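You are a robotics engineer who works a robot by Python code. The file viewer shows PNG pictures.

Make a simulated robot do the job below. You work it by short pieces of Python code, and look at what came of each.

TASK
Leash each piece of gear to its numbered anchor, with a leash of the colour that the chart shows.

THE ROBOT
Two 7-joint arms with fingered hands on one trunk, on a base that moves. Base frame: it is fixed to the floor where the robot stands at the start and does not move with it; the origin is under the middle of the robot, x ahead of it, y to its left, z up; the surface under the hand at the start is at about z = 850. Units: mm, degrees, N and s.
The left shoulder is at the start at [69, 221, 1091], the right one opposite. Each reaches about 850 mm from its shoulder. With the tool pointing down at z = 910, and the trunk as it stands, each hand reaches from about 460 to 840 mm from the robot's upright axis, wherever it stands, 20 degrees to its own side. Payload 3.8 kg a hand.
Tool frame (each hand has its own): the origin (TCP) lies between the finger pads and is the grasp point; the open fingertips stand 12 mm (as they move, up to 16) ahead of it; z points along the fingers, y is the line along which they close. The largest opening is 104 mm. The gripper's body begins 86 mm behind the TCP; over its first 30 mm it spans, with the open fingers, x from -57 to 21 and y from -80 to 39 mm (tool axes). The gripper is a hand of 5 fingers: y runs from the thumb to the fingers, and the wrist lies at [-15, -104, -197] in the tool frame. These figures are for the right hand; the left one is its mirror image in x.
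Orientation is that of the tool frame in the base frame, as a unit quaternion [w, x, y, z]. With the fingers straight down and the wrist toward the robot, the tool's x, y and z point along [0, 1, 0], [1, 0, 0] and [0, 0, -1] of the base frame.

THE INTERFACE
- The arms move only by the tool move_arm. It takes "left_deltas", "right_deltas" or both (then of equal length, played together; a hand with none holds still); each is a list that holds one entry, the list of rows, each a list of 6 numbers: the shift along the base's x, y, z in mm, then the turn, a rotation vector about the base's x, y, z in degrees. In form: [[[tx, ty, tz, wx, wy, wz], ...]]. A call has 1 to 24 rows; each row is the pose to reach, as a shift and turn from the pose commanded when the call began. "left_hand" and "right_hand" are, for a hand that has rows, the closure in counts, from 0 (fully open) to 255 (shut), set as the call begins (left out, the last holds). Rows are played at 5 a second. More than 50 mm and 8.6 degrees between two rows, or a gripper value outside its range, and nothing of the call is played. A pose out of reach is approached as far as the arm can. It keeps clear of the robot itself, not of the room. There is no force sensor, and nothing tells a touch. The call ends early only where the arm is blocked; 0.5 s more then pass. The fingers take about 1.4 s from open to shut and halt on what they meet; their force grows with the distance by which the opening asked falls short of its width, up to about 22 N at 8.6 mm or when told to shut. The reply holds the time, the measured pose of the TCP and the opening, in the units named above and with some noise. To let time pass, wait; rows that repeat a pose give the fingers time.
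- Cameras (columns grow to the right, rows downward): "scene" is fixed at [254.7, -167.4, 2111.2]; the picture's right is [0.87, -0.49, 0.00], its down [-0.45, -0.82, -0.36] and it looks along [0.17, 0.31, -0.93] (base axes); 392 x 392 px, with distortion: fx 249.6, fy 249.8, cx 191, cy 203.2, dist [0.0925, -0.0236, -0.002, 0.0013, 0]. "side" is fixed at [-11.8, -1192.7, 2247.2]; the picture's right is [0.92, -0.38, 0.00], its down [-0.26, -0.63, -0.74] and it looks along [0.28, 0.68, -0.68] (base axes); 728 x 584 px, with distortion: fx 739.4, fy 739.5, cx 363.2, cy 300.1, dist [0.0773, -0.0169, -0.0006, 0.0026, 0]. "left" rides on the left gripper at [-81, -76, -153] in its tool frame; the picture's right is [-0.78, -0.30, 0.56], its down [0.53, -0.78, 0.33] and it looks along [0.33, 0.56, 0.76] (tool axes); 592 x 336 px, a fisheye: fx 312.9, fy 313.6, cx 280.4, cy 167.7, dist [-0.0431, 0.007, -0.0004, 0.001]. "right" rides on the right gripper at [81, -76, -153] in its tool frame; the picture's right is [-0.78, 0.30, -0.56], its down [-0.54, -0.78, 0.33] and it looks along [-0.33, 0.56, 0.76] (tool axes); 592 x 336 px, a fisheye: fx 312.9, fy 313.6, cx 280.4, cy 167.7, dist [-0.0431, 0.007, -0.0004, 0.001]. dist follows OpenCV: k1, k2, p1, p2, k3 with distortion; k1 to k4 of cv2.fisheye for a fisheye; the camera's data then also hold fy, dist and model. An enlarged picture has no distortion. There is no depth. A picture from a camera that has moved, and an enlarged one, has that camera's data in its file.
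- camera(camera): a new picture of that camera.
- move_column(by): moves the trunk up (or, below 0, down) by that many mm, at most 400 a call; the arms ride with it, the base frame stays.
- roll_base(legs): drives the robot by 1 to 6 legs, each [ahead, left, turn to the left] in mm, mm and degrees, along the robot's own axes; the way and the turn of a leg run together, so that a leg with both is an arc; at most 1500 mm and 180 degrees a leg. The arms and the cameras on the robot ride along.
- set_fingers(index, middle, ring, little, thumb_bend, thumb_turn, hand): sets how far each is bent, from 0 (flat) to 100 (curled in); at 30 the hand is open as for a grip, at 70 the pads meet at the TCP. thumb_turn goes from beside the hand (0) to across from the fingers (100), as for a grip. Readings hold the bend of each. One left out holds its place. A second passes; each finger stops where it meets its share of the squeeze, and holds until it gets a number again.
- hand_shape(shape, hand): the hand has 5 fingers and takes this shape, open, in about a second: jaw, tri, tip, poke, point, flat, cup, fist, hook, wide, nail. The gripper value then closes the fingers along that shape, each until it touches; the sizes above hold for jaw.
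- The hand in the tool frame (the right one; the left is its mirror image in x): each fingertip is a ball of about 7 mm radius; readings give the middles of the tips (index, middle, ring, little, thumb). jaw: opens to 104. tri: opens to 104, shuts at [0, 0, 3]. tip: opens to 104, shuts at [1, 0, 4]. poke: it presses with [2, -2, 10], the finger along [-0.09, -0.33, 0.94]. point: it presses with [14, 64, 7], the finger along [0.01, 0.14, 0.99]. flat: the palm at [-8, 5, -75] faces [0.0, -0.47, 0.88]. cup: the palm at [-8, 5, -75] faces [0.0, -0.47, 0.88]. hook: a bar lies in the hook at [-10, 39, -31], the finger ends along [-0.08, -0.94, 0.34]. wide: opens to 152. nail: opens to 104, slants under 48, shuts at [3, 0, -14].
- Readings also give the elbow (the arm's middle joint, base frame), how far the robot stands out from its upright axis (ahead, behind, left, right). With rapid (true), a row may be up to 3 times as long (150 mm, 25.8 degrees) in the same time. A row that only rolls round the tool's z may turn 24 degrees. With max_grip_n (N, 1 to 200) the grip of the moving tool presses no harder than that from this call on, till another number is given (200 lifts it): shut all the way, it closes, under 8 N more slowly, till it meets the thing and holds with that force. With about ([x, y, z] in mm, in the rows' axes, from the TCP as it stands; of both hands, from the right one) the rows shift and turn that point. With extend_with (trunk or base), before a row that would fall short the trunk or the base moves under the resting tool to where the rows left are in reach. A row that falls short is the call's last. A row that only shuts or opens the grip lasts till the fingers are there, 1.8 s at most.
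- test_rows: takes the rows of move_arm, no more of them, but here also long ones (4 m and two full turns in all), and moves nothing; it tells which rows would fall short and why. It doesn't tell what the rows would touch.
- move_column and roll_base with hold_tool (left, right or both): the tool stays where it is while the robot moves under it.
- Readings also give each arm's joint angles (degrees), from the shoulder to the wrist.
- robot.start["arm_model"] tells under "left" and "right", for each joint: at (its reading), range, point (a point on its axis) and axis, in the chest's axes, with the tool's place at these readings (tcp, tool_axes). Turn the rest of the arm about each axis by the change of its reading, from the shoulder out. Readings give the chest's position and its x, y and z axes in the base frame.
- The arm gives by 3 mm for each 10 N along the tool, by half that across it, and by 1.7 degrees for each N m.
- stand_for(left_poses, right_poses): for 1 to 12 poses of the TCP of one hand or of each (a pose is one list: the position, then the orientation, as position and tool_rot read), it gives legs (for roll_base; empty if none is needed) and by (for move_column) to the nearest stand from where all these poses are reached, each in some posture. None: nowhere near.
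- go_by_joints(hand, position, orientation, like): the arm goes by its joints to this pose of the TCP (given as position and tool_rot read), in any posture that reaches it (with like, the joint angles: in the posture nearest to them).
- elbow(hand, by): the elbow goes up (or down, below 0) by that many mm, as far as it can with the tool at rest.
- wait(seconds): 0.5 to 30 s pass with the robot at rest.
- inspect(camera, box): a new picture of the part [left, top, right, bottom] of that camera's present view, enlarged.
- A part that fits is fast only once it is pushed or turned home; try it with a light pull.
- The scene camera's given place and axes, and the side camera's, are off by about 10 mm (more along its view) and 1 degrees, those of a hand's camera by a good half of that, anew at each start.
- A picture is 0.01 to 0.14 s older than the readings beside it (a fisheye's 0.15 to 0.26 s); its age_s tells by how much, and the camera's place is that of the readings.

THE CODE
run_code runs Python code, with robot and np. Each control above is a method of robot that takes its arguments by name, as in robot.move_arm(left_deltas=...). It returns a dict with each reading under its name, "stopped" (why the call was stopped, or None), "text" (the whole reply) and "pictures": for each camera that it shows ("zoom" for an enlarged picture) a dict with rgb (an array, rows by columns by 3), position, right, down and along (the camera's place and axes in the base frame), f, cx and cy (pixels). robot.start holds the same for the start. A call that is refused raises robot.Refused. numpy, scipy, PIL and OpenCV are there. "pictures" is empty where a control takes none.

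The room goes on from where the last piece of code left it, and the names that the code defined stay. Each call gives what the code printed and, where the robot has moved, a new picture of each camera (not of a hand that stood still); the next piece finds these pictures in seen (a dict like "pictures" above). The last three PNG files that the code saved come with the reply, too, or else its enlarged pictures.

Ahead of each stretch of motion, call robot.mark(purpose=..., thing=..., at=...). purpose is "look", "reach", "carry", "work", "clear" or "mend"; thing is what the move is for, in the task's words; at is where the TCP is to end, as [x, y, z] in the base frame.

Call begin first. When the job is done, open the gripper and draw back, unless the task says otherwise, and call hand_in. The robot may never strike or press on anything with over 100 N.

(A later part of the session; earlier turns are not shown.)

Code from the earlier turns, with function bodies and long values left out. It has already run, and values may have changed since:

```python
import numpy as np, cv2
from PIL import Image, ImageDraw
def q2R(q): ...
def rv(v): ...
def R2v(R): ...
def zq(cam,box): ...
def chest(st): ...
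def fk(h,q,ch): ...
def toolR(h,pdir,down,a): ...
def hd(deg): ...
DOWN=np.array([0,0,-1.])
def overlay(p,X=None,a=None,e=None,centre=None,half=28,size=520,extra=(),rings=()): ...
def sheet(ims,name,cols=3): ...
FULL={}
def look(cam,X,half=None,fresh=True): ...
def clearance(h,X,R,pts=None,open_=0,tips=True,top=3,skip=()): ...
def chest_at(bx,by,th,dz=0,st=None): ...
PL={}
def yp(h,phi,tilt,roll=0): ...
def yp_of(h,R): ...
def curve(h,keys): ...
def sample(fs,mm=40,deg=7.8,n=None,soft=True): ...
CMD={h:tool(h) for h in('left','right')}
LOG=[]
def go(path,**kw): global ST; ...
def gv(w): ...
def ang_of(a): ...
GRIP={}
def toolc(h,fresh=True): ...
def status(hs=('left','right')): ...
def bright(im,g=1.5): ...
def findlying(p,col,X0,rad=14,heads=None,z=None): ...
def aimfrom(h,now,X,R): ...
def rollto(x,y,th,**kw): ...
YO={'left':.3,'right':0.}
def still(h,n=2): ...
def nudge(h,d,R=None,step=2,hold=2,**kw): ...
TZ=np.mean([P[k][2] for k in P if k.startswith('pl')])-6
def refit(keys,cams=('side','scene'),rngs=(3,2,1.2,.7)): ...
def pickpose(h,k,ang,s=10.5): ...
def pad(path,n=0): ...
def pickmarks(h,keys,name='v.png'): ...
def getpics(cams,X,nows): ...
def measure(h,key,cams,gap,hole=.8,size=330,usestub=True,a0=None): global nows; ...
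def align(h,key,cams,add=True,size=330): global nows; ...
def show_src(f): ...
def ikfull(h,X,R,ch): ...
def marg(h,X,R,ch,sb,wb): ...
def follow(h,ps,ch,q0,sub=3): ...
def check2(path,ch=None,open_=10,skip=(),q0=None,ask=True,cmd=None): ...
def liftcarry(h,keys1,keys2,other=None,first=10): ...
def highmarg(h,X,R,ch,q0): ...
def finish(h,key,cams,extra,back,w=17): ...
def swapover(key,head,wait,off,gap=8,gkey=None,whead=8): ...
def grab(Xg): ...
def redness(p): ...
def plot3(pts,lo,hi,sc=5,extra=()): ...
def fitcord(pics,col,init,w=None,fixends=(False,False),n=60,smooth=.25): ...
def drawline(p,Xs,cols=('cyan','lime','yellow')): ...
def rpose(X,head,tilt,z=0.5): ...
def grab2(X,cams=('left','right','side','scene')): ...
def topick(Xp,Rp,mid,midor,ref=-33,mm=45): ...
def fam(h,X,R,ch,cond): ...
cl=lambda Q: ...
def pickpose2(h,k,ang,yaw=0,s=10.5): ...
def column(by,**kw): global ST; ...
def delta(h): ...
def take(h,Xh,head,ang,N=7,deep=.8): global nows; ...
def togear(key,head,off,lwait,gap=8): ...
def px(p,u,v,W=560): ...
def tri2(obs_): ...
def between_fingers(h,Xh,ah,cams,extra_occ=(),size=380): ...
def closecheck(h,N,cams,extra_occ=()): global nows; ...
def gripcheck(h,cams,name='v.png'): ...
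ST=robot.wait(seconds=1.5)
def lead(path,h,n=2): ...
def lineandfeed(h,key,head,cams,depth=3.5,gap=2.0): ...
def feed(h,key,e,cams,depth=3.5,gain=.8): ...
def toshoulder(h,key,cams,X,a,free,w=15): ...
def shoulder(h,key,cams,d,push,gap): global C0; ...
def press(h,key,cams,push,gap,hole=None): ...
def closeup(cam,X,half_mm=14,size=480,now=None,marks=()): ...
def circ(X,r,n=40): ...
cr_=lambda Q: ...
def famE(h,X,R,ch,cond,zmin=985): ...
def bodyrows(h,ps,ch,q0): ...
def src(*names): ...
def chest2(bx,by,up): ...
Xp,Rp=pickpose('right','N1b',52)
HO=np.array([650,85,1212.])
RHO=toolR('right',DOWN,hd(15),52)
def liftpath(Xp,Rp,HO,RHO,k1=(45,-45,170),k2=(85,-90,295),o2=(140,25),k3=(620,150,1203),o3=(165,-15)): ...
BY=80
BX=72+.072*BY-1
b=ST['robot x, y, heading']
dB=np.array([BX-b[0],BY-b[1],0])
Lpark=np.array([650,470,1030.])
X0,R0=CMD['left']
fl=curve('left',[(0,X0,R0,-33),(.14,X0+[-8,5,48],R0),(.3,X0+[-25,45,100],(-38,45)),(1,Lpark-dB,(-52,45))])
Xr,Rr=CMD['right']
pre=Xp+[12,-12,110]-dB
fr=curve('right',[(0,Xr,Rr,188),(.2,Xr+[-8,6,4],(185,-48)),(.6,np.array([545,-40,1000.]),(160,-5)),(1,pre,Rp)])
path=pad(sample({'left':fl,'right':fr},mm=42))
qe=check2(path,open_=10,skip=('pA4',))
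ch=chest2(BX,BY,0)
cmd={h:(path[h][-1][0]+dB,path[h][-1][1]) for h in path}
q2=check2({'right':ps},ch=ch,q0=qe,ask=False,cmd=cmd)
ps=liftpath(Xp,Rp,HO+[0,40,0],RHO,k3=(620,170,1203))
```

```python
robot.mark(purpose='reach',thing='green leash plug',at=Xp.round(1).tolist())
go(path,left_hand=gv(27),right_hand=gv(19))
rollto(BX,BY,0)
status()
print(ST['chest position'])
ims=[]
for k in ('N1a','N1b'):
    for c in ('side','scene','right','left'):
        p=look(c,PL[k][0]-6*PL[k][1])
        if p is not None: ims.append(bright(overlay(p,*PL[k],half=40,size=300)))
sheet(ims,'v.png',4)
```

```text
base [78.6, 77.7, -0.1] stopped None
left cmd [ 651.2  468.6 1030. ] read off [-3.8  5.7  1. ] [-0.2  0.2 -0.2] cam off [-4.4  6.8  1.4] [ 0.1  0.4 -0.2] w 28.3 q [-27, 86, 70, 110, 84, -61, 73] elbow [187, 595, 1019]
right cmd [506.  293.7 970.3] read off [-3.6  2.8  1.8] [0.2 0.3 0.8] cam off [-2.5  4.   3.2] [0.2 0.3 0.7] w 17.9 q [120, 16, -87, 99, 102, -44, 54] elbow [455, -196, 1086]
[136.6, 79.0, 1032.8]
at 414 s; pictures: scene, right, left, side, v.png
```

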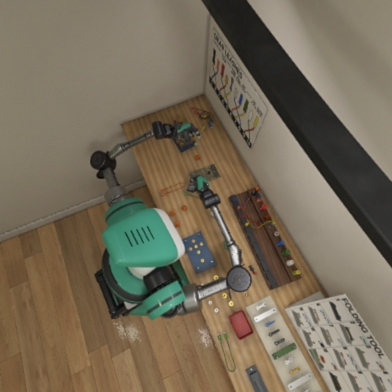

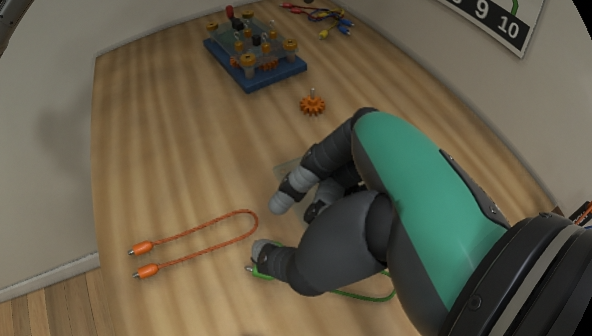

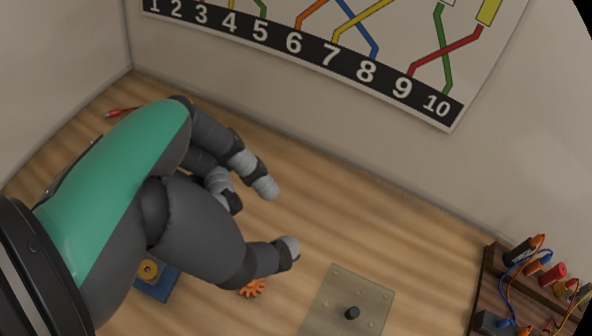

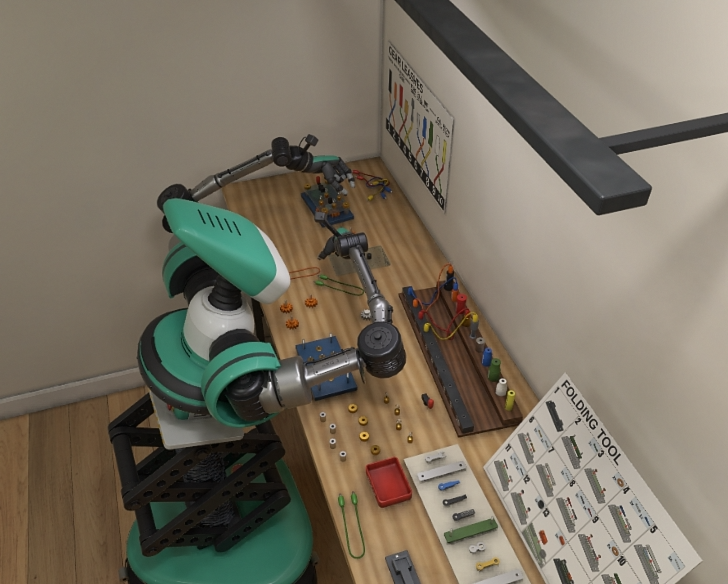

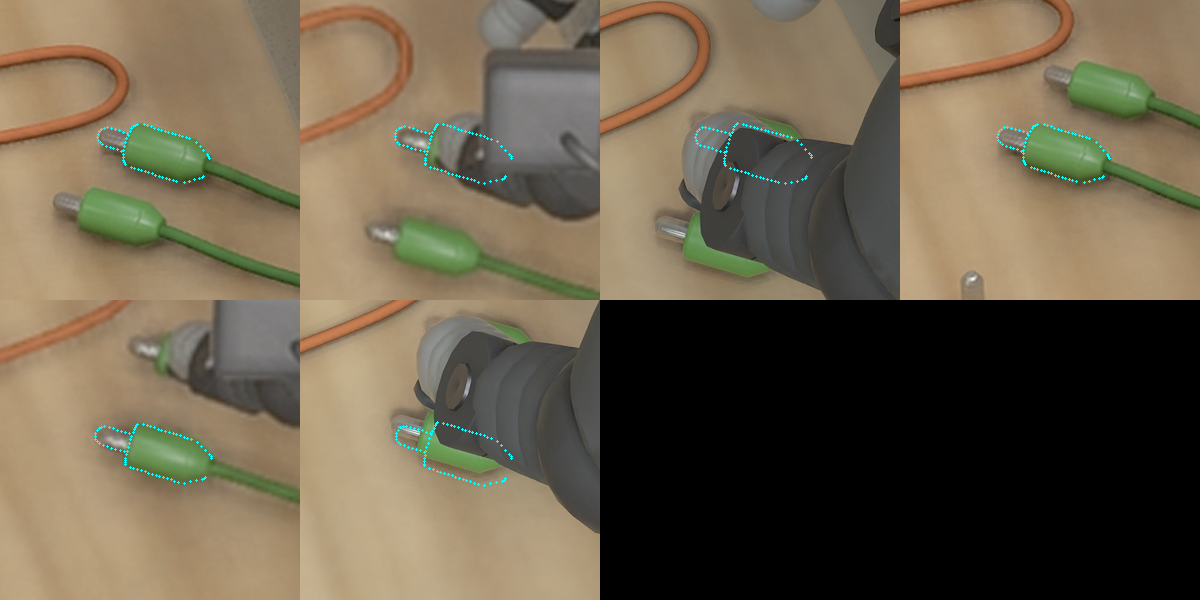

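```python
refit(['O2a','O2b'],rngs=(6,4,3,2,1.2,.7)); refit(['N1b'])
now=pickmarks('right',['O2a','O2b','N1b'])
status()
```

```text
O2a [376.8 395.9 854.9] 176.1 [1, 66] 0.34
O2b [374.1 368.2 854.9] 175.1 [9, 67] 0.43
N1b [484.3 317.5 854.7] 132.2 [65, 67] 0.27
right located: off command [-2.5  2.   1.6] [-0.    0.21  0.77] | camera place moved by [-0.01 -2.03 -1.57 -0.17 -0.11  0.12] | marks 2 [0.22 0.17]
left cmd [ 651.2  468.6 1030. ] read off [-3.8  5.7  1. ] [-0.2  0.2 -0.2] cam off [-4.4  6.8  1.4] [ 0.1  0.4 -0.2] w 28.3 q [-27, 86, 70, 110, 84, -61, 73] elbow [187, 595, 1019]
right cmd [506.  293.7 970.3] read off [-3.6  2.8  1.8] [0.2 0.3 0.8] cam off [-2.5  4.   3.2] [0.2 0.3 0.7] w 17.9 q [120, 16, -87, 99, 102, -44, 54] elbow [455, -196, 1086]
at 414 s; pictures: v.png
```

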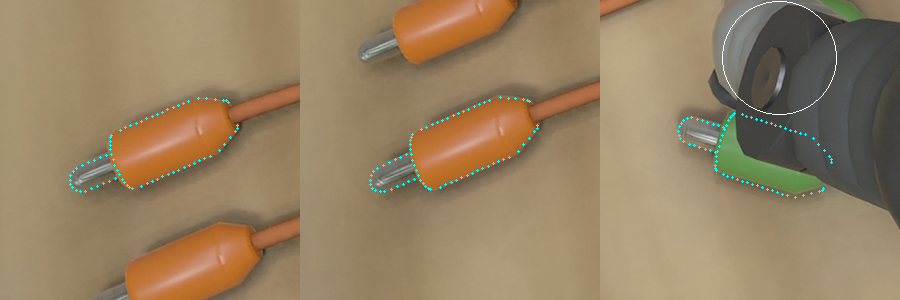

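```python
Xp,Rp=pickpose('right','N1b',52); Xc,Rc=aimfrom('right',now,Xp+[0,0,26],Rp)
go(pad(sample({'right':curve('right',[(0,*CMD['right'],None),(.6,Xc+[1.5,-1.5,30],Rc),(1,Xc,Rc)])},mm=22),2),right_hand=gv(20))
now=pickmarks('right',['O2a','O2b','N1a','N1b']); print((now[0]-Xp).round(1),R2v(now[1]@Rp.T).round(1),ST['right_fingertips'])
```

```text
right located: off command [-2.5  1.   3.2] [0.1  0.43 1.11] | camera place moved by [ 0.4  -1.03 -1.05 -0.03 -0.05  0.06] | marks 2 [0.11 0.08]
[-0.  -1.  27.6] [0.1 0.2 0.3] [[1.4, 17.2, 4.5], [-7.9, -3.9, -47.4], [-24.7, -7.4, -55.5], [-35.3, -9.2, -62.0], [-0.6, -17.6, 3.0]]
at 417 s; pictures: scene, right, side, v.png
```

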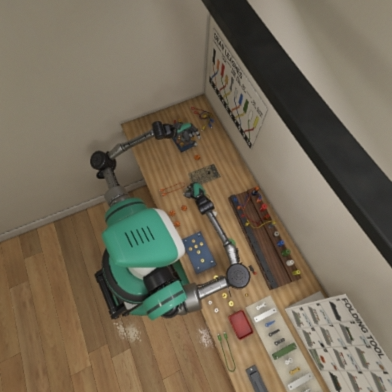

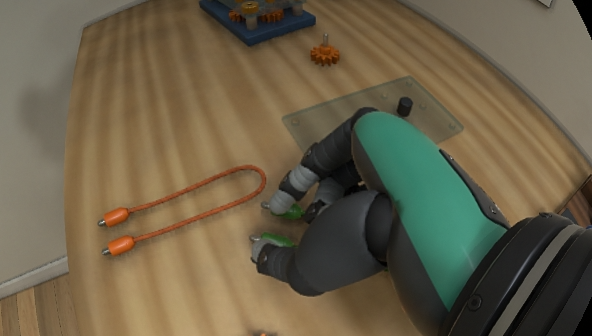

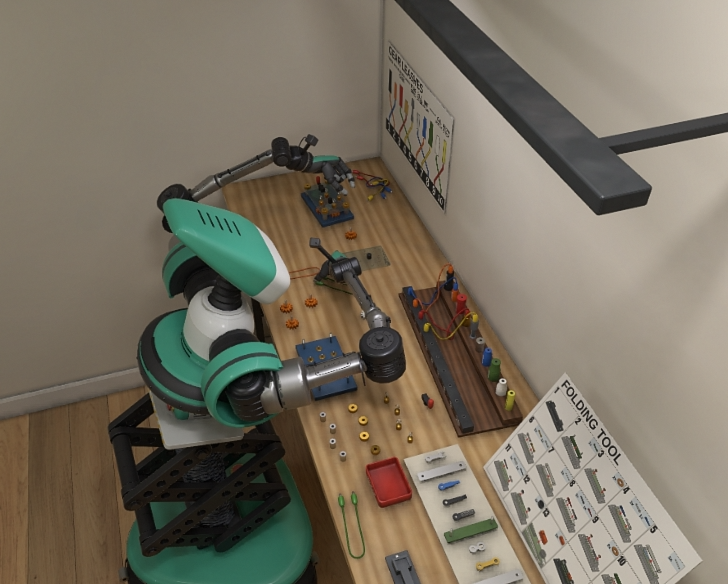

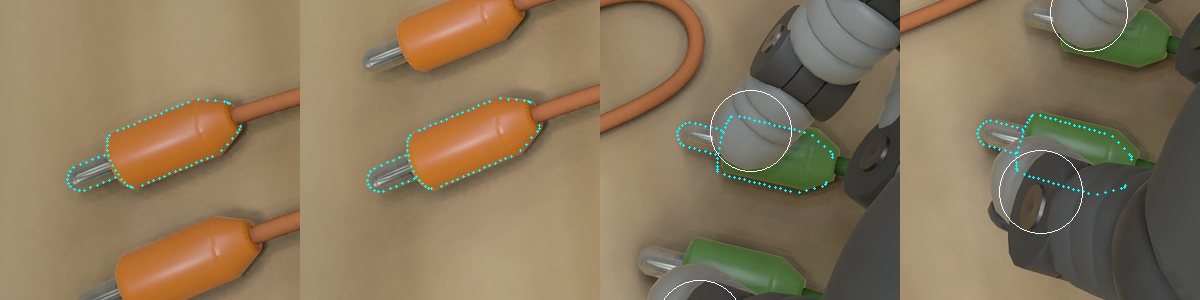

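```python
Xc,Rc=aimfrom('right',now,Xp-[0,0,1.4],Rp); hg=CMD['right'][0][2]-Xc[2]
go(pad(sample({'right':curve('right',[(0,*CMD['right'],None),(.5,Xc+[0,0,hg*.5],Rc),(1,Xc,Rc)])},mm=8),1))
now=pickmarks('right',['O2a','O2b','N1a','N1b']); print((now[0]-Xp).round(1),R2v(now[1]@Rp.T).round(1),ST['right_fingertips'])
tw=now[0]+np.array(ST['right_fingertips'])[[0,4]]@now[1].T; print('tips',tw.round(1),'height',(tw[:,2]-TZ).round(1))
X,a=PL['N1b']; print('along',((X-tw)@a).round(1),'across',((tw-X)@np.cross(a,[0,0,1])).round(1))
```

```text
right located: off command [-2.   3.1  6. ] [0.23 0.11 0.88] | camera place moved by [ 1.14  0.04 -1.05 -0.05 -0.09 -0.05] | marks 2 [0.25 0.01]
[0.5 2.1 1.5] [ 0.1 -0.3 -0.2] [[1.4, 17.2, 4.5], [-7.9, -3.9, -47.4], [-24.7, -7.4, -55.5], [-35.3, -9.2, -62.0], [1.5, -16.9, 2.4]]
tips [[503.4 324.  859.1]
 [478.8 300.3 860.7]] height [10.2 11.8]
along [8. 9.] across [ 18.5 -15.6]
at 418 s; pictures: scene, right, side, v.png
```

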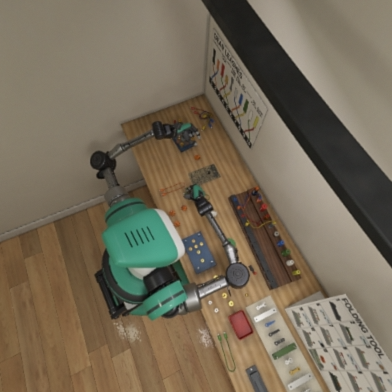

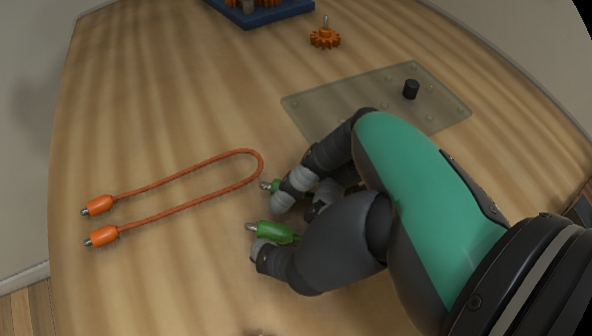

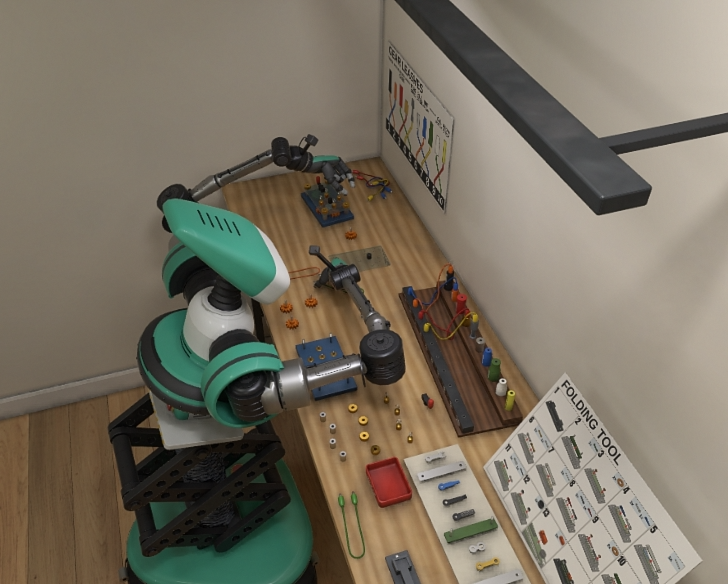

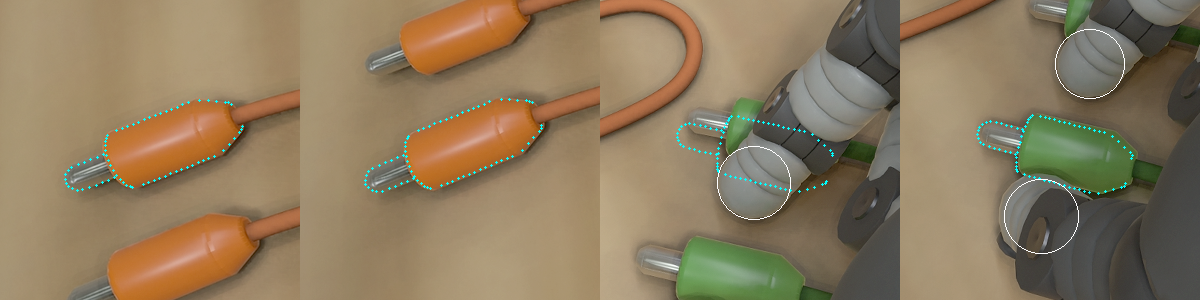

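```python
status(['right'])
ims=[closeup(c,PL['N1b'][0]-9*PL['N1b'][1],half_mm=hm,size=560,now=now if c=='right' else None) for c,hm in (('right',34),('side',45),('scene',45))]
sheet([i for i in ims if i is not None],'v.png',3)
print(LOG[-1])
```

```text
right cmd [495.1 306.6 855.7] read off [-3.4  4.1  6.9] [0.3 0.2 0.9] cam off [-3.1  3.   7.1] [0.3 0.2 0.9] w 19.0 q [114, 14, -98, 102, 84, -32, 65] elbow [463, -183, 1050]
time: 417.8
left_position: [647.5, 472.4, 1032.9]
left_tool_rot: [0.342, 0.405, 0.831, -0.167]
left_grip_width: 28.3
left_shape: tip
left_bend: [60.0, 93.0, 95.0, 96.0, 59.0, 100.0]
left_fingertips: [[0.1, 20.5, 4.3], [8.5, -2.2, -47.1], [25.1, -7.0, -55.5], [37.9, -7.8, -62.1], [0.6, -21.4, 3.4]]
left_joint angles: [-27.3, 86.1, 70.5, 110.5, 84.4, -61.1, 72.6]
left_elbow: [185.5, 592.5, 1019.9]
right_position: [491.7, 310.7, 862.6]
right_tool_rot: [-0.296, 0.384, 0.864, 0.135]
right_grip_width: 19.0
right_shape: tip
right_bend: [61.0, 93.0, 95.0, 96.0, 62.0, 100.0]
right_fingertips: [[1.4, 17.2, 4.5], [-7.9, -3.9, -47.4], [-24.7, -7.4, -55.5], [-35.3, -9.2, -62.0], [1.5, -16.9, 2.4]]
right_joint angles: [113.6, 13.9, -98.0, 102.5, 84.3, -31.9, 65.3]
right_elbow: [462.6, -182.8, 1050.1]
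right joints allow a turn about the tool's z of: [120.0, -120.0]
trunk travel left (down, up): [-116.0, 341.0]
robot x, y, heading: [78.6, 77.2, -0.1]
stands out: [601.0, 361.0, 574.0, 363.0]
chest position: [134.1, 77.2, 1032.5]
chest axes: [[0.955, 0.0039, -0.2967], [-0.0039, 1.0, 0.0005], [0.2967, 0.0007, 0.955]]
at 418 s; pictures: v.png
```

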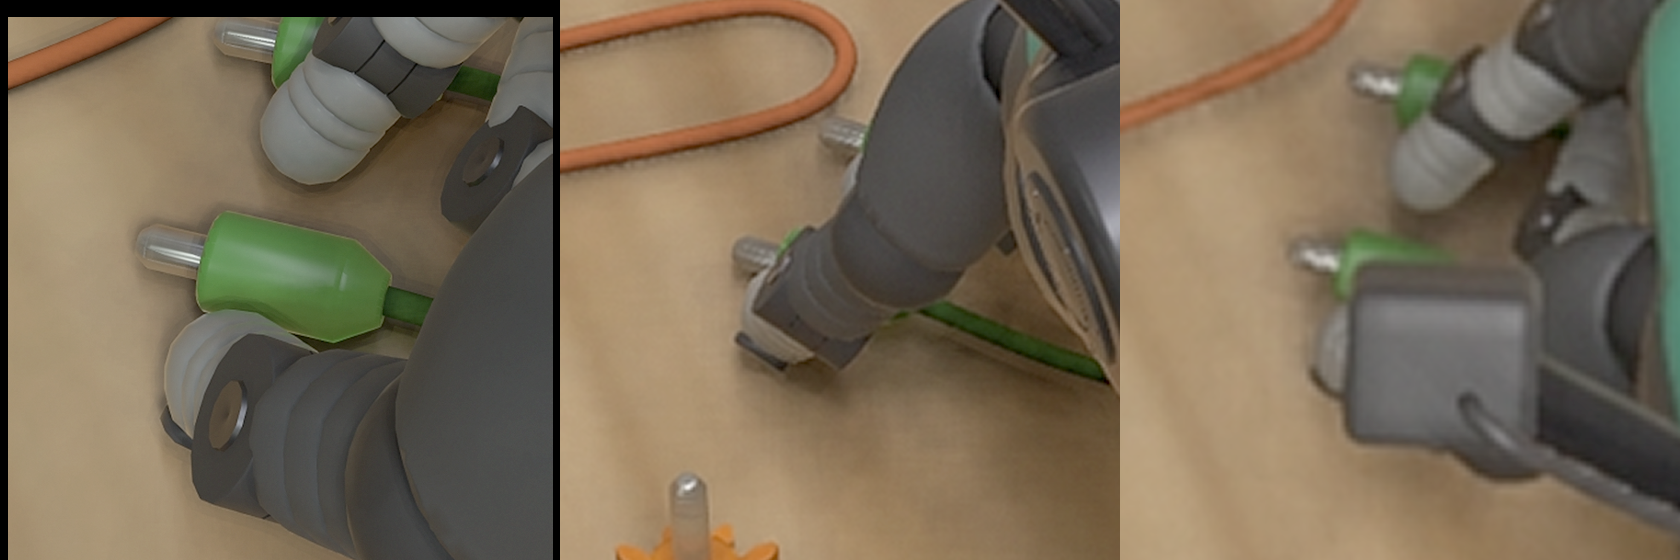

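```python
X,a=PL['N1b']; ac=np.cross(a,[0,0,1])
nudge('right',-1.6*a-.9*ac+[0,0,1.2],hold=0,step=3)
go({'right':still('right',1)},right_hand=255,max_grip_n=5)
aa=Rp.T@a; dn=Rp.T@DOWN; GRIP['right']=(np.array([0,YO['right'],3.3])+10.5*aa+4*dn,aa)
print(ST['right_fingertips'][::4],ST['right_grip_width'])
now=pickmarks('right',['O2a','O2b'],name='v1.png'); nows={'right':now}
X,a=gripcheck('right',['right']); print((X-PL['N1b'][0]).round(1),a.round(3))
```

```text
[[0.9, 10.5, 3.1], [1.6, -12.1, 2.5]] 14.8
right located: off command [-2.5  3.5  3.5] [0.1  0.17 0.87] | camera place moved by [ 1.17 -0.85 -1.27 -0.02 -0.08  0.02] | marks 2 [0.22 0.03]
right tips [[0.9, 10.5, 3.1], [1.6, -12.1, 2.5]] apart 22.6 w 14.8
right plug: face [ 5.84  0.73 12.61] s 9.4 axis at [-1.7  1.4  7.1] angle 53.9 skew -3.9 | n [45] rms 0.82 sd [0.22 0.53 1.18] bias [0.41]
delta 4.1
[ 1.1  0.5 -0.7] [-0.717  0.697  0.03 ]
at 419 s; pictures: scene, right, side, v1.png, v.png
```

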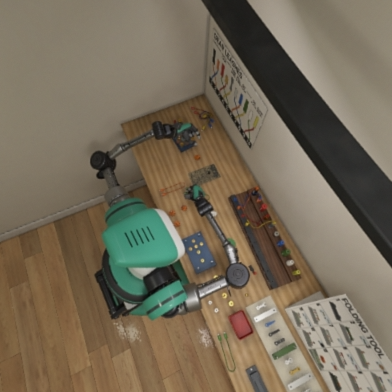

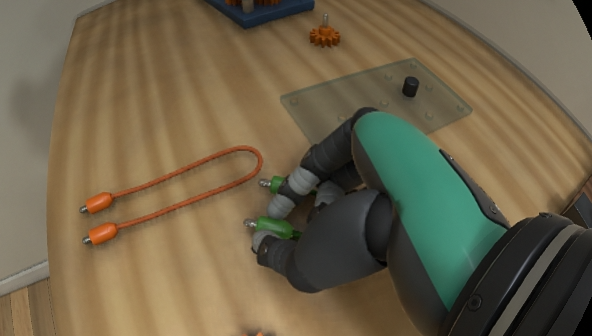

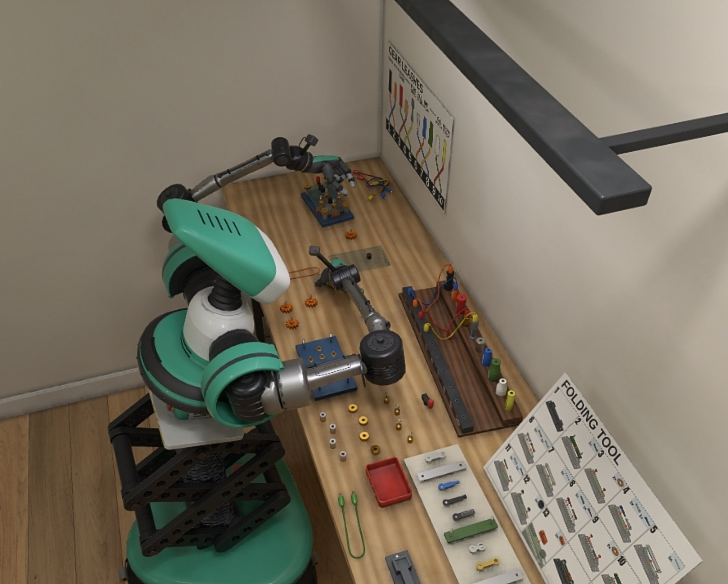

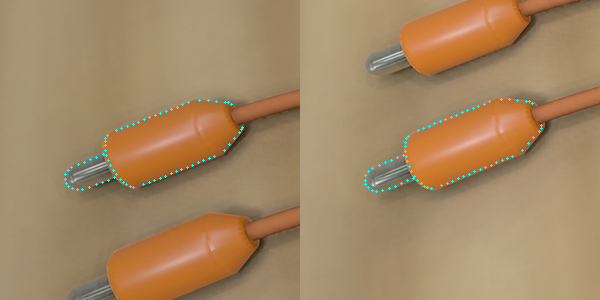

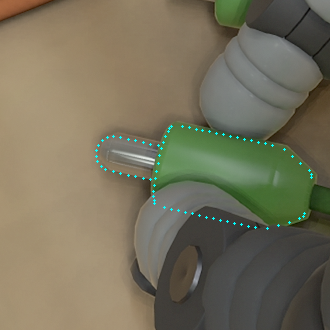

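```python
X0,R0=CMD['right']; HO=np.array([650,120,1212.]); RHO=toolR('right',DOWN,hd(18),53)
keys1=[(0,X0,R0,132),(.15,X0+[2,-2,35],R0),(.55,X0+[42,-38,170],(133,36)),(1,X0+[78,-72,305],(138,27))]
keys2=[(.5,np.array([618,175,1203.]),(165,-15)),(1,HO,RHO)]
other=[(0,*CMD['left'],None),(1,np.array([612,245,1040.]),(-47,45))]
p1,p2=liftcarry('right',keys1,keys2,other)
print([p[0][2].round() for p in p1['right']])
```

```text
11 20
right 31 rows; margin 23 at 17 err 0.0 step 9 end q [131, 27, -65, 83, 105, -65, -60] elbow [418.0, -254.0, 1140.0] clear ((13.3, 'table', 'litPIP'), 0) body 33
left 31 rows; margin 11 at 29 err 0.0 step 8 end q [-26, 111, 72, 133, 69, -73, 127] elbow [267.0, 562.0, 1109.0] clear ((93.0, 'mech', 'litPIP'), 0) body 78
between arms ((92.2, 'cam', 'indexp'), 29)
robot: every row is in reach
[np.float64(866.0), np.float64(875.0), np.float64(910.0), np.float64(944.0), np.float64(977.0), np.float64(1010.0), np.float64(1043.0), np.float64(1077.0), np.float64(1111.0), np.float64(1145.0), np.float64(1162.0)]
at 419 s; pictures: scene, side
```

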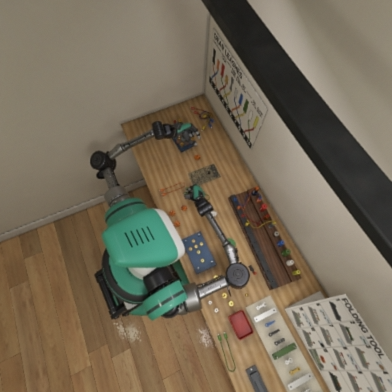

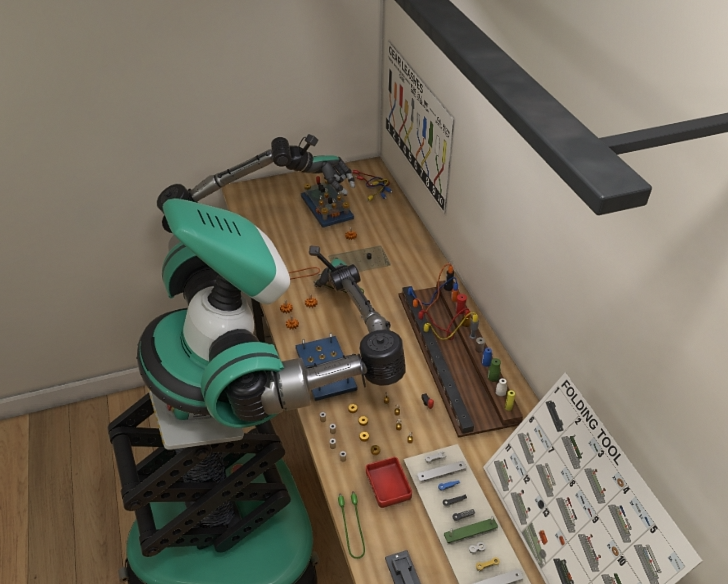

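```python
robot.mark(purpose='carry',thing='green leash',at=HO.tolist())
go(p1)
nows={'right':toolc('right')}; X,a=gripcheck('right',['right','side'])
print(ST['right_elbow'])
```

```text
right tips [[0.6, 7.2, 4.3], [0.5, -6.5, 2.6]] apart 13.7 w 0.0
right plug: face [ 4.77  1.   11.82] s 8.3 axis at [-2.   0.9  6.9] angle 54.0 skew 0.6 | n [12, 0] rms 0.77 sd [0.29 0.35 0.96] bias [-0.  0.]
delta 4.1
[431.7, -148.9, 1162.5]
at 423 s; pictures: scene, right, side, v.png
```

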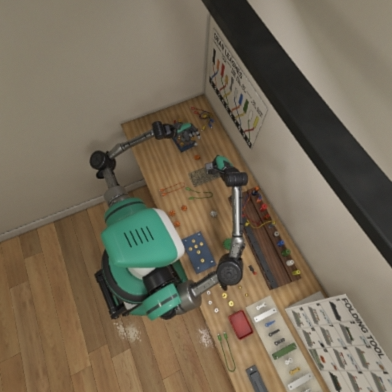

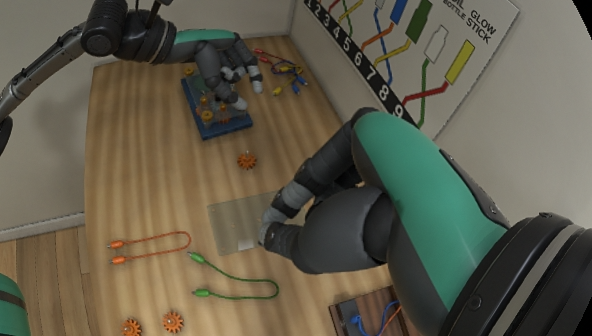

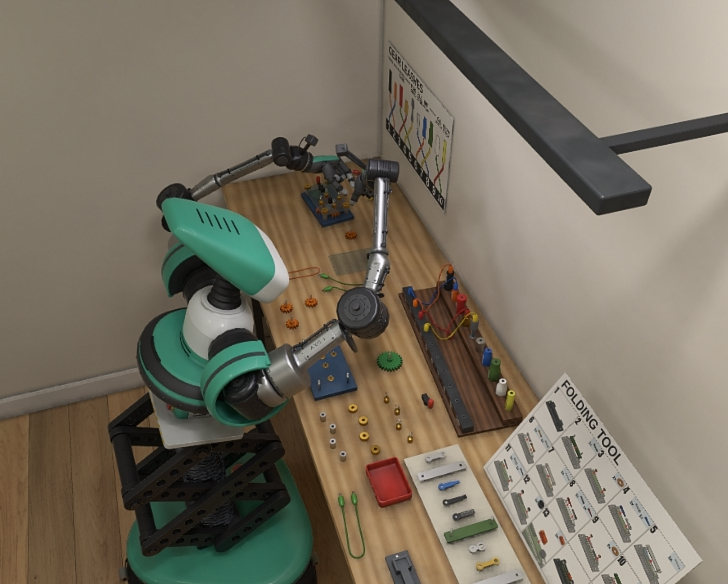

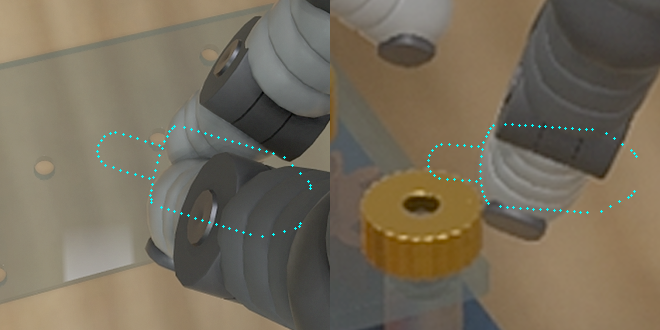

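```python
import re,json
def parse(t):
    d={}
    for l in t.split('\n'):
        if ': ' in l:
            k,v=l.split(': ',1)
            try: d[k]=json.loads(v)
            except Exception: d[k]=v
    return d
last={}
for i,t in enumerate(LOG):
    d=parse(t)
    for h in('left','right'):
        if h+'_fingertips' not in d: continue
        f=np.array(d[h+'_fingertips']); ap=f[0,1]-f[4,1]; w=d[h+'_grip_width']; st=ap<27.5
        if st and (not last.get(h,(0,0))[0] or last[h][1]<2): print(i,d['time'],h,np.round(d[h+'_position']).astype(int).tolist(),'w',w,'apart',round(ap,1),f[0].tolist(),f[4].tolist(),d[h+'_bend'][0],d[h+'_bend'][4])
        last[h]=(st,last.get(h,(0,0))[1]+1 if st and last.get(h,(0,0))[0] else 1)
```

```text
2 7.5 left [416, 606, 861] w 5.6 apart 22.4 [-0.8, 11.8, 4.8] [-0.5, -10.6, 3.5] 64.0 68.0
3 8.9 left [414, 608, 898] w 3.2 apart 14.0 [-0.9, 6.2, 2.9] [-0.7, -7.8, 2.6] 70.0 69.0
5 13.9 left [443, 583, 862] w 2.4 apart 23.1 [-0.5, 11.9, 4.4] [0.5, -11.2, 3.8] 64.0 69.0
6 14.8 left [444, 585, 873] w 10.4 apart 23.0 [-1.3, 12.1, 3.4] [-0.1, -10.9, 2.4] 66.0 66.0
12 39.2 right [585, 158, 964] w 9.9 apart 22.8 [0.9, 10.9, 4.3] [0.2, -11.9, 3.4] 67.0 66.0
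13 41.5 right [720, 79, 973] w 8.2 apart 21.4 [0.9, 10.9, 4.3] [-0.6, -10.5, 2.4] 66.0 66.0
21 53.7 right [792, 79, 936] w 8.7 apart 20.9 [3.6, 9.4, 3.7] [0.4, -11.5, 2.3] 68.0 66.0
22 55.1 right [790, 80, 935] w 8.4 apart 19.3 [2.2, 8.5, 4.2] [-0.8, -10.8, 2.3] 68.0 67.0
43 87.9 left [694, 144, 904] w 0.2 apart 16.1 [-9.6, 6.1, 4.3] [0.8, -10.0, 2.9] 66.0 69.0
44 89.9 left [692, 143, 901] w 0.2 apart 12.8 [-12.4, 4.8, 5.3] [1.0, -8.0, 3.4] 66.0 70.0
50 96.3 left [692, 144, 913] w 0.0 apart 11.2 [-8.3, 1.5, 3.7] [0.1, -9.7, 3.9] 70.0 70.0
51 97.7 left [691, 144, 910] w 0.0 apart 8.9 [-9.9, 3.9, 3.9] [0.6, -5.0, 1.3] 69.0 70.0
59 109.8 right [793, 81, 946] w 0.2 apart 16.8 [1.4, 7.1, 5.0] [-1.4, -9.7, 4.1] 66.0 70.0
60 111.0 right [793, 78, 944] w 0.2 apart 16.6 [1.4, 7.1, 5.0] [-2.8, -9.5, 3.6] 65.0 70.0
67 123.4 left [463, 495, 862] w 9.6 apart 21.9 [-0.9, 9.2, 3.2] [-0.3, -12.7, 2.6] 67.0 66.0
68 126.5 left [469, 476, 1162] w 7.7 apart 23.1 [-1.6, 11.3, 4.7] [-1.4, -11.8, 3.1] 66.0 67.0
72 136.8 right [627, 69, 972] w 6.2 apart 22.2 [2.0, 11.0, 3.7] [-0.2, -11.2, 2.7] 66.0 67.0
73 140.4 right [801, 125, 962] w 5.9 apart 21.2 [0.3, 10.0, 4.1] [-0.2, -11.2, 2.7] 67.0 68.0
78 147.2 right [799, 125, 968] w 0.0 apart 19.0 [0.7, 9.0, 5.0] [-0.6, -10.0, 2.8] 66.0 69.0
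79 148.4 right [802, 124, 967] w 0.0 apart 17.0 [1.1, 7.9, 4.3] [-2.3, -9.1, 3.0] 67.0 70.0
90 165.8 left [687, 95, 912] w 4.4 apart 18.5 [-2.6, 8.4, 3.9] [-1.1, -10.1, 2.7] 69.0 68.0
91 166.4 left [686, 96, 910] w 4.9 apart 15.9 [-2.1, 7.3, 4.4] [0.2, -8.6, 1.9] 70.0 68.0
99 178.4 left [513, 771, 861] w 0.2 apart 22.1 [0.8, 12.2, 6.9] [0.3, -9.9, 4.2] 63.0 71.0
100 179.6 left [512, 771, 882] w 5.0 apart 21.8 [-0.8, 10.9, 3.6] [0.1, -10.9, 3.2] 65.0 68.0
106 198.3 right [630, 74, 974] w 9.7 apart 21.9 [0.0, 10.3, 4.3] [0.7, -11.6, 1.6] 67.0 65.0
107 199.9 right [623, -27, 974] w 9.1 apart 21.4 [2.4, 9.8, 3.2] [0.7, -11.6, 1.6] 67.0 66.0
114 211.8 right [779, -17, 939] w 2.6 apart 17.5 [-0.1, 8.2, 4.5] [0.5, -9.3, 3.2] 67.0 69.0
115 213.2 right [778, -17, 934] w 1.1 apart 18.4 [1.1, 9.0, 4.9] [-0.6, -9.4, 3.5] 67.0 69.0
124 252.3 right [711, 80, 885] w 0.1 apart 12.8 [1.5, 6.3, 5.5] [-0.4, -6.5, 4.0] 66.0 70.0
125 254.9 right [710, 46, 996] w 0.1 apart 10.6 [1.9, 4.6, 4.7] [0.1, -6.0, 4.1] 69.0 70.0
129 265.1 left [663, 10, 929] w 5.9 apart 22.1 [-1.2, 12.2, 4.3] [-0.2, -9.9, 3.4] 65.0 69.0
130 266.5 left [663, 10, 929] w 5.9 apart 22.1 [-1.2, 12.2, 4.3] [-0.2, -9.9, 3.4] 65.0 69.0
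137 278.2 left [677, 50, 913] w 0.6 apart 15.7 [-0.7, 6.6, 4.4] [0.6, -9.1, 3.4] 70.0 68.0
138 279.8 left [680, 49, 909] w 0.3 apart 15.5 [-2.9, 5.5, 4.0] [-0.5, -10.0, 3.3] 70.0 68.0
147 294.6 left [804, 330, 862] w 4.1 apart 23.2 [-0.3, 10.1, 4.8] [0.4, -13.1, 2.8] 66.0 67.0
148 296.6 left [804, 330, 883] w 5.3 apart 23.5 [-0.5, 10.4, 3.9] [0.4, -13.1, 2.8] 67.0 67.0
154 311.4 right [651, -8, 972] w 6.3 apart 18.5 [1.2, 6.6, 3.6] [-0.3, -11.9, 2.6] 69.0 67.0
155 314.6 right [773, -64, 964] w 0.1 apart 10.6 [2.6, 4.0, 4.1] [-0.5, -6.6, 3.9] 68.0 70.0
159 336.0 left [673, -27, 992] w 8.9 apart 22.8 [-1.1, 9.8, 3.7] [0.1, -13.0, 2.5] 67.0 66.0
160 339.9 left [649, 1, 1215] w 6.0 apart 21.0 [-0.8, 9.1, 3.9] [0.2, -11.9, 3.0] 67.0 67.0
164 349.0 right [648, -6, 972] w 7.7 apart 22.0 [2.5, 9.8, 4.0] [-0.5, -12.2, 3.4] 67.0 67.0
165 352.0 right [771, -62, 964] w 7.6 apart 22.7 [0.4, 10.5, 4.0] [-0.5, -12.2, 3.4] 67.0 67.0
172 360.4 right [772, -65, 965] w 9.2 apart 20.3 [1.0, 8.4, 3.9] [0.1, -11.9, 2.0] 69.0 66.0
173 361.9 right [771, -63, 961] w 5.3 apart 17.2 [2.2, 7.3, 3.9] [-0.5, -9.9, 1.7] 68.0 67.0
181 371.4 right [770, -65, 962] w 2.0 apart 16.8 [1.7, 8.1, 3.7] [-0.2, -8.7, 3.9] 67.0 69.0
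182 373.1 right [771, -64, 958] w 0.0 apart 5.1 [2.1, 3.2, 2.7] [-9.3, -1.9, 0.5] 71.0 72.0
186 379.7 right [770, -63, 960] w 5.0 apart 17.9 [1.9, 10.0, 3.9] [-1.5, -7.9, 3.2] 68.0 69.0
187 381.1 right [771, -65, 956] w 4.9 apart 17.5 [0.8, 10.4, 4.7] [-3.0, -7.1, 2.3] 67.0 69.0
197 395.7 left [670, 2, 911] w 1.2 apart 15.7 [-1.6, 7.8, 3.5] [-0.9, -7.9, 2.9] 68.0 70.0
198 397.1 left [671, 4, 909] w 1.3 apart 15.0 [-1.6, 7.8, 3.5] [-2.1, -7.2, 3.3] 69.0 70.0
202 402.5 left [669, 5, 909] w 6.7 apart 17.5 [-2.2, 8.8, 4.5] [-0.9, -8.7, 2.0] 68.0 68.0
203 403.4 left [670, 1, 910] w 6.8 apart 17.5 [-2.2, 8.8, 4.5] [-0.9, -8.7, 2.0] 69.0 68.0
214 419.4 right [493, 308, 861] w 14.8 apart 22.6 [0.9, 10.5, 3.1] [1.6, -12.1, 2.5] 68.0 65.0
215 422.1 right [570, 237, 1164] w 0.0 apart 13.7 [0.6, 7.2, 4.3] [0.5, -6.5, 2.6] 67.0 71.0
at 423 s; pictures: none, as the robot has not moved
```

```python
pr=dict(robot.camera(camera='right')['pictures']['right'],cam='right'); FULL['right']=pr
for k,g,hs in (('N1a',PL['N1a'][0],range(100,170,5)),('N1b',np.array([493,283,855.]),range(120,200,5))):
    p=look('side',g); X,a,s=findlying(p,'green',g,rad=18,heads=hs); print(k,X.round(1),ang_of(a),s); PL[k]=(X,a)
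refit(['N1a','N1b'])
ims=[]
for k in ('N1a','N1b'):
    for c in ('side','scene','right'):
        p=look(c,PL[k][0]-6*PL[k][1])
        if p is not None: ims.append(bright(overlay(p,*PL[k],half=40,size=330)))
sheet(ims,'v.png',3)
Image.fromarray(zq('right',[90,190,330,330])['rgb']).save('a.png')
```

```text
N1a [509.3 339.8 854.9] 130.0 1.11
N1b [498.  269.  854.9] 140.0 1.11
N1a [508.2 339.  855.2] 131.7 [66, 70] 0.33
N1b [498.3 268.4 854.8] 136.6 [65, 66] 0.31
at 426 s; pictures: v.png, a.png
```

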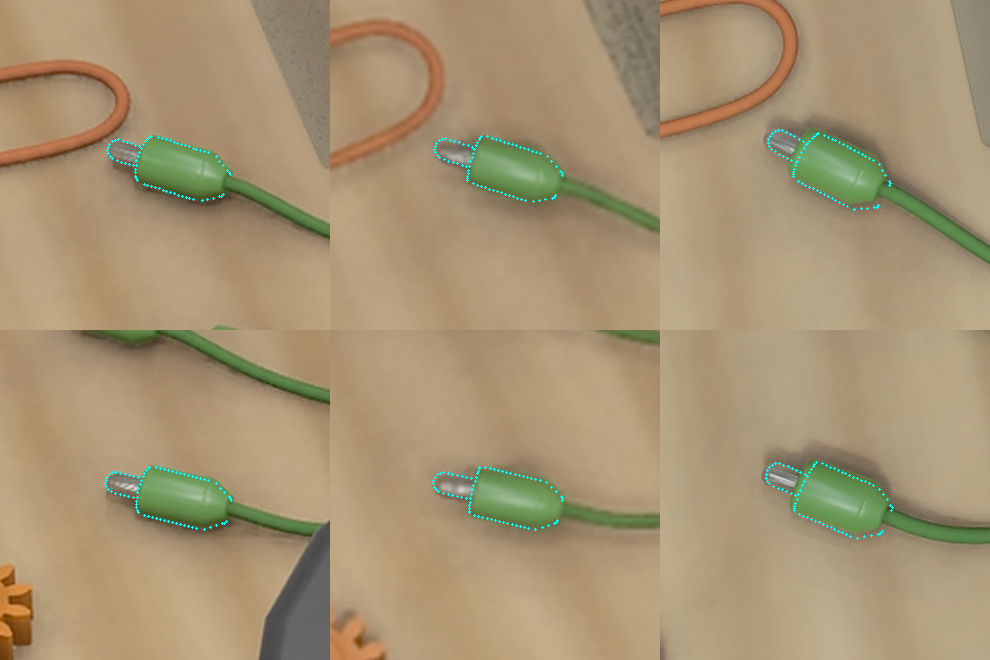

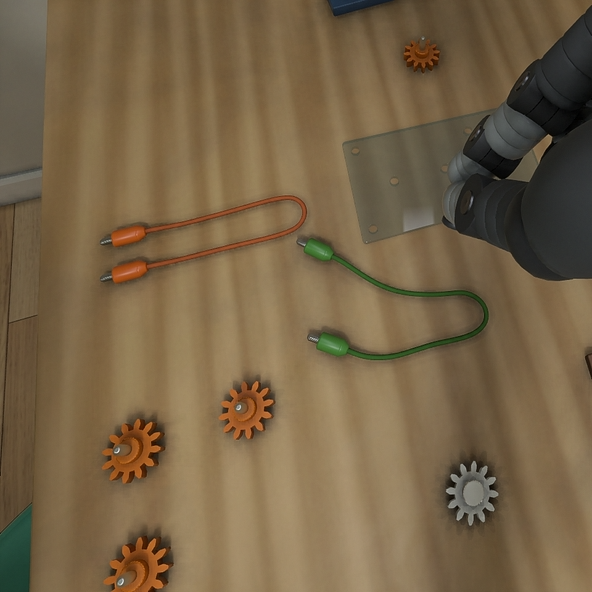

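```python
ch=chest(ST)
def nailpose(h,k,side=1,s=10.5,zc=8.,zt=-8.,x0=2.):
    """hand straight down over a lying plug; side +1: pin toward the index side; the tips' middles (at tool z=zt) zc over the bench"""
    X,a=PL[k]; R=yp(h,ang_of(a*side),0); m=X-s*a; m=np.r_[m[:2],TZ+zc]
    return m-R@[x0*(1 if h=='right' else -1),0,zt],R
for k in('N1a','N1b'):
    X,R=nailpose('right',k); print(k,X.round(),famE('right',X,R,ch,cr_))
for xy in((600,150),(620,120),(640,150),(640,100),(660,130)):
    Xl=np.array([*xy,980.]); 
    print(xy,'L low',famE('left',Xl,toolR('left',DOWN,hd(-45),-45),ch,cl),'| R top',famE('right',Xl+[-35,8,260],yp('right',165,-25),ch,cr_))
    print('     L top',famE('left',Xl+[-20,22,235],toolR('left',DOWN,hd(-50),-45),ch,cl),'| R low',famE('right',Xl,toolR('right',DOWN,hd(15),54),ch,cr_))
```

```text
N1a [517. 330. 849.] (17, [110, -6, -89, 90, 62, -70, 61], [459, -80, 1041], 136)
N1b [507. 260. 849.] (31, [110, 8, -89, 107, 63, -69, 58], [466, -155, 1042], 133)
(600, 150) L low (8, [-45, 130, 81, 136, 56, -84, 150], [358, 506, 1118], 71) | R top body
     L top body | R low (22, [145, 37, -112, 122, 71, -23, -15], [378, -297, 1167], 112)
(620, 120) L low (10, [-53, 137, 88, 130, 53, -88, 148], [391, 478, 1102], 87) | R top (26, [143, 13, -66, 69, 100, -89, -16], [400, -183, 1206], 28)
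     L top body | R low (24, [138, 44, -107, 120, 80, -25, -31], [377, -323, 1135], 138)
(640, 150) L low (15, [-45, 132, 79, 129, 55, -80, 146], [366, 498, 1119], 104) | R top (26, [143, 6, -66, 60, 97, -89, -19], [402, -147, 1208], 48)
     L top (12, [-22, 135, 88, 105, 87, -83, 116], [313, 486, 1201], 17) | R low (30, [135, 37, -105, 114, 79, -26, -30], [400, -295, 1133], 144)
(640, 100) L low (5, [-54, 142, 88, 124, 52, -88, 148], [406, 457, 1102], 104) | R top (26, [144, 15, -68, 67, 102, -88, -20], [398, -193, 1206], 48)
     L top (4, [-25, 143, 92, 101, 85, -86, 121], [337, 452, 1212], 16) | R low (26, [139, 46, -110, 118, 90, -23, -42], [370, -331, 1134], 154)
(660, 130) L low (10, [-53, 137, 85, 123, 52, -82, 144], [390, 479, 1102], 122) | R top (26, [144, 8, -68, 57, 99, -88, -23], [402, -156, 1208], 58)
     L top (8, [-25, 139, 90, 100, 85, -84, 117], [333, 467, 1202], 36) | R low (33, [135, 39, -107, 111, 88, -24, -41], [394, -303, 1132], 158)
at 426 s; pictures: none, as the robot has not moved
```

```python
for up in(60,100):
  ch=chest2(78.6,77.2,up)
  for xy in((600,190),(620,150),(620,190),(640,170)):
    Xl=np.array([*xy,980.]); 
    print(up,xy,'L low',famE('left',Xl,toolR('left',DOWN,hd(-45),-45),ch,cl),'| R top',famE('right',Xl+[-35,8,260],yp('right',165,-25),ch,cr_))
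    print('     L top',famE('left',Xl+[-20,22,235],toolR('left',DOWN,hd(-50),-45),ch,cl),'| R low',famE('right',Xl,toolR('right',DOWN,hd(15),54),ch,cr_))
for i in (12,72,106,154,164):
    d=parse(LOG[i]); print(d['time'],d['robot x, y, heading'],d['chest position'],[(np.round(d[h+'_position']).tolist(),np.round(yp_of(h,q2R(d[h+'_tool_rot']))).tolist()) for h in('left','right')])
```

```text
60 (600, 190) L low (7, [-45, 125, 61, 137, 43, -72, 154], [312, 524, 1184], 158) | R top (32, [137, 9, -76, 75, 100, -78, -9], [384, -161, 1268], 82)
     L top (24, [-21, 122, 75, 120, 86, -76, 120], [248, 531, 1241], 62) | R low (29, [93, 31, -79, 115, 54, -44, -30], [412, -268, 1058], 179)
60 (620, 150) L low (13, [-52, 134, 67, 130, 44, -75, 156], [350, 491, 1182], 171) | R top (35, [135, 15, -75, 77, 100, -78, -13], [386, -190, 1260], 99)
     L top (17, [-37, 130, 91, 116, 78, -82, 123], [303, 505, 1232], 71) | R low (29, [127, 35, -114, 115, 57, -19, -12], [385, -287, 1191], 185)
60 (620, 190) L low (11, [-47, 127, 61, 133, 44, -70, 152], [319, 519, 1183], 171) | R top (31, [137, 8, -77, 70, 101, -77, -12], [385, -154, 1268], 78)
     L top (24, [-36, 123, 89, 117, 80, -80, 118], [280, 529, 1218], 80) | R low (33, [124, 28, -111, 111, 54, -22, -7], [403, -254, 1189], 175)
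60 (640, 170) L low (15, [-51, 132, 65, 127, 44, -70, 152], [341, 501, 1181], 184) | R top (33, [137, 10, -79, 69, 103, -76, -16], [384, -165, 1268], 85)
     L top (19, [-40, 128, 92, 113, 77, -81, 118], [304, 512, 1220], 93) | R low (36, [121, 31, -108, 108, 63, -21, -21], [401, -270, 1172], 193)
100 (600, 190) L low (11, [-51, 130, 53, 133, 35, -67, 161], [313, 510, 1229], 163) | R top (35, [132, 12, -82, 80, 100, -70, -7], [372, -175, 1306], 106)
     L top (20, [-11, 126, 53, 124, 85, -62, 125], [207, 522, 1314], 100) | R low (33, [85, 31, -82, 111, 49, -39, -31], [392, -266, 1085], 195)
100 (620, 150) L low (9, [-57, 138, 59, 126, 38, -70, 162], [347, 476, 1225], 168) | R top (41, [127, 18, -78, 82, 97, -73, -11], [380, -202, 1286], 133)
     L top (19, [-45, 128, 88, 119, 72, -78, 126], [293, 511, 1261], 112) | R low (33, [106, 36, -104, 111, 54, -23, -23], [383, -291, 1167], 219)
100 (620, 190) L low (13, [-53, 131, 54, 129, 36, -65, 159], [319, 505, 1227], 181) | R top (34, [135, 11, -87, 76, 105, -67, -12], [366, -169, 1314], 97)
     L top (23, [-31, 123, 72, 121, 78, -70, 122], [249, 531, 1275], 119) | R low (37, [86, 30, -82, 107, 53, -37, -35], [395, -261, 1087], 215)
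100 (640, 170) L low (10, [-56, 136, 58, 124, 37, -66, 159], [339, 486, 1223], 193) | R top (36, [132, 13, -86, 74, 104, -68, -15], [372, -178, 1305], 108)
     L top (20, [-43, 127, 83, 116, 73, -74, 122], [284, 516, 1262], 134) | R low (40, [101, 32, -98, 104, 59, -25, -30], [395, -271, 1150], 236)
39.2 [-1.7, 0.3, -0.0] [30.1, 0.0, 1098.8] [([578.0, 171.0, 1204.0], [-55.0, 45.0]), ([585.0, 158.0, 964.0], [205.0, -56.0])]
136.8 [71.7, 0.5, 0.1] [105.4, -0.7, 1100.1] [([620.0, 85.0, 1215.0], [-50.0, 45.0]), ([627.0, 69.0, 972.0], [188.0, -54.0])]
198.3 [71.7, 0.5, 0.1] [105.1, -0.3, 1098.4] [([621.0, 82.0, 1216.0], [-51.0, 45.0]), ([630.0, 74.0, 974.0], [188.0, -54.0])]
311.4 [65.3, -100.3, -0.2] [125.1, -99.3, 1030.2] [([642.0, 6.0, 1214.0], [-51.0, 45.0]), ([651.0, -8.0, 972.0], [188.0, -54.0])]
349.0 [65.3, -100.3, -0.2] [127.2, -99.6, 1028.6] [([649.0, 1.0, 1215.0], [-56.0, 45.0]), ([648.0, -6.0, 972.0], [188.0, -54.0])]
at 426 s; pictures: none, as the robot has not moved
```

```python
Xn,Rn=nailpose('right','N1b')
robot.mark(purpose='mend',thing='green leash plug',at=Xn.round(1).tolist())
ST=robot.hand_shape(shape='nail',hand='right'); LOG.append(ST['text']); print(ST['right_fingertips'],ST['right_grip_width'])
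off=np.array([-2.3,2.5,2.8])
path=pad(sample({'right':curve('right',[(0,*CMD['right'],138),(.7,Xn+[8,-4,110]-off,(137,5)),(1,Xn+[0,0,36]-off,rv([0,0,-.8])@Rn)])},mm=38),2)
check2(path,open_=10)
go(path,right_hand=gv(23),max_grip_n=5)
print(ST['right_fingertips'],ST['right_grip_width'],ST['right_bend'])
now=pickmarks('right',['O2a','O2b','N1a','N1b']); print((now[0]-Xn).round(1),R2v(now[1]@Rn.T).round(1))
```

```text
[[-0.2, 49.7, 5.2], [-9.2, -3.9, -47.4], [-24.9, -7.3, -55.7], [-35.8, -8.2, -63.1], [0.5, -55.4, 3.0]] 95.7
right 11 rows; margin 31 at 10 err 0.0 step 9 end q [129, 8, -99, 106, 78, -57, 61] elbow [446.0, -153.0, 1131.0] clear ((20.2, 'gear1', 'thumbIP'), 8) body 86
between arms ((172.2, 'thumbIP', 'indexPIP'), 4)
robot: every row is in reach
[[3.3, 19.3, -14.1], [-9.8, -3.8, -46.9], [-25.1, -6.9, -55.2], [-37.4, -7.8, -62.5], [2.3, -19.6, -15.1]] 23.0 [72.0, 93.0, 95.0, 96.0, 50.0, 100.0]
right located: off command [-2.3  0.9  3.9] [-0.2   0.68  0.58] | camera place moved by [-0.9  -0.46 -0.68 -0.15 -0.01  0.1 ] | marks 2 [0.15 0.1 ]
[-0.  -1.6 37.1] [-0.2  0.7 -0.2]
at 430 s; pictures: scene, right, side, v.png
```

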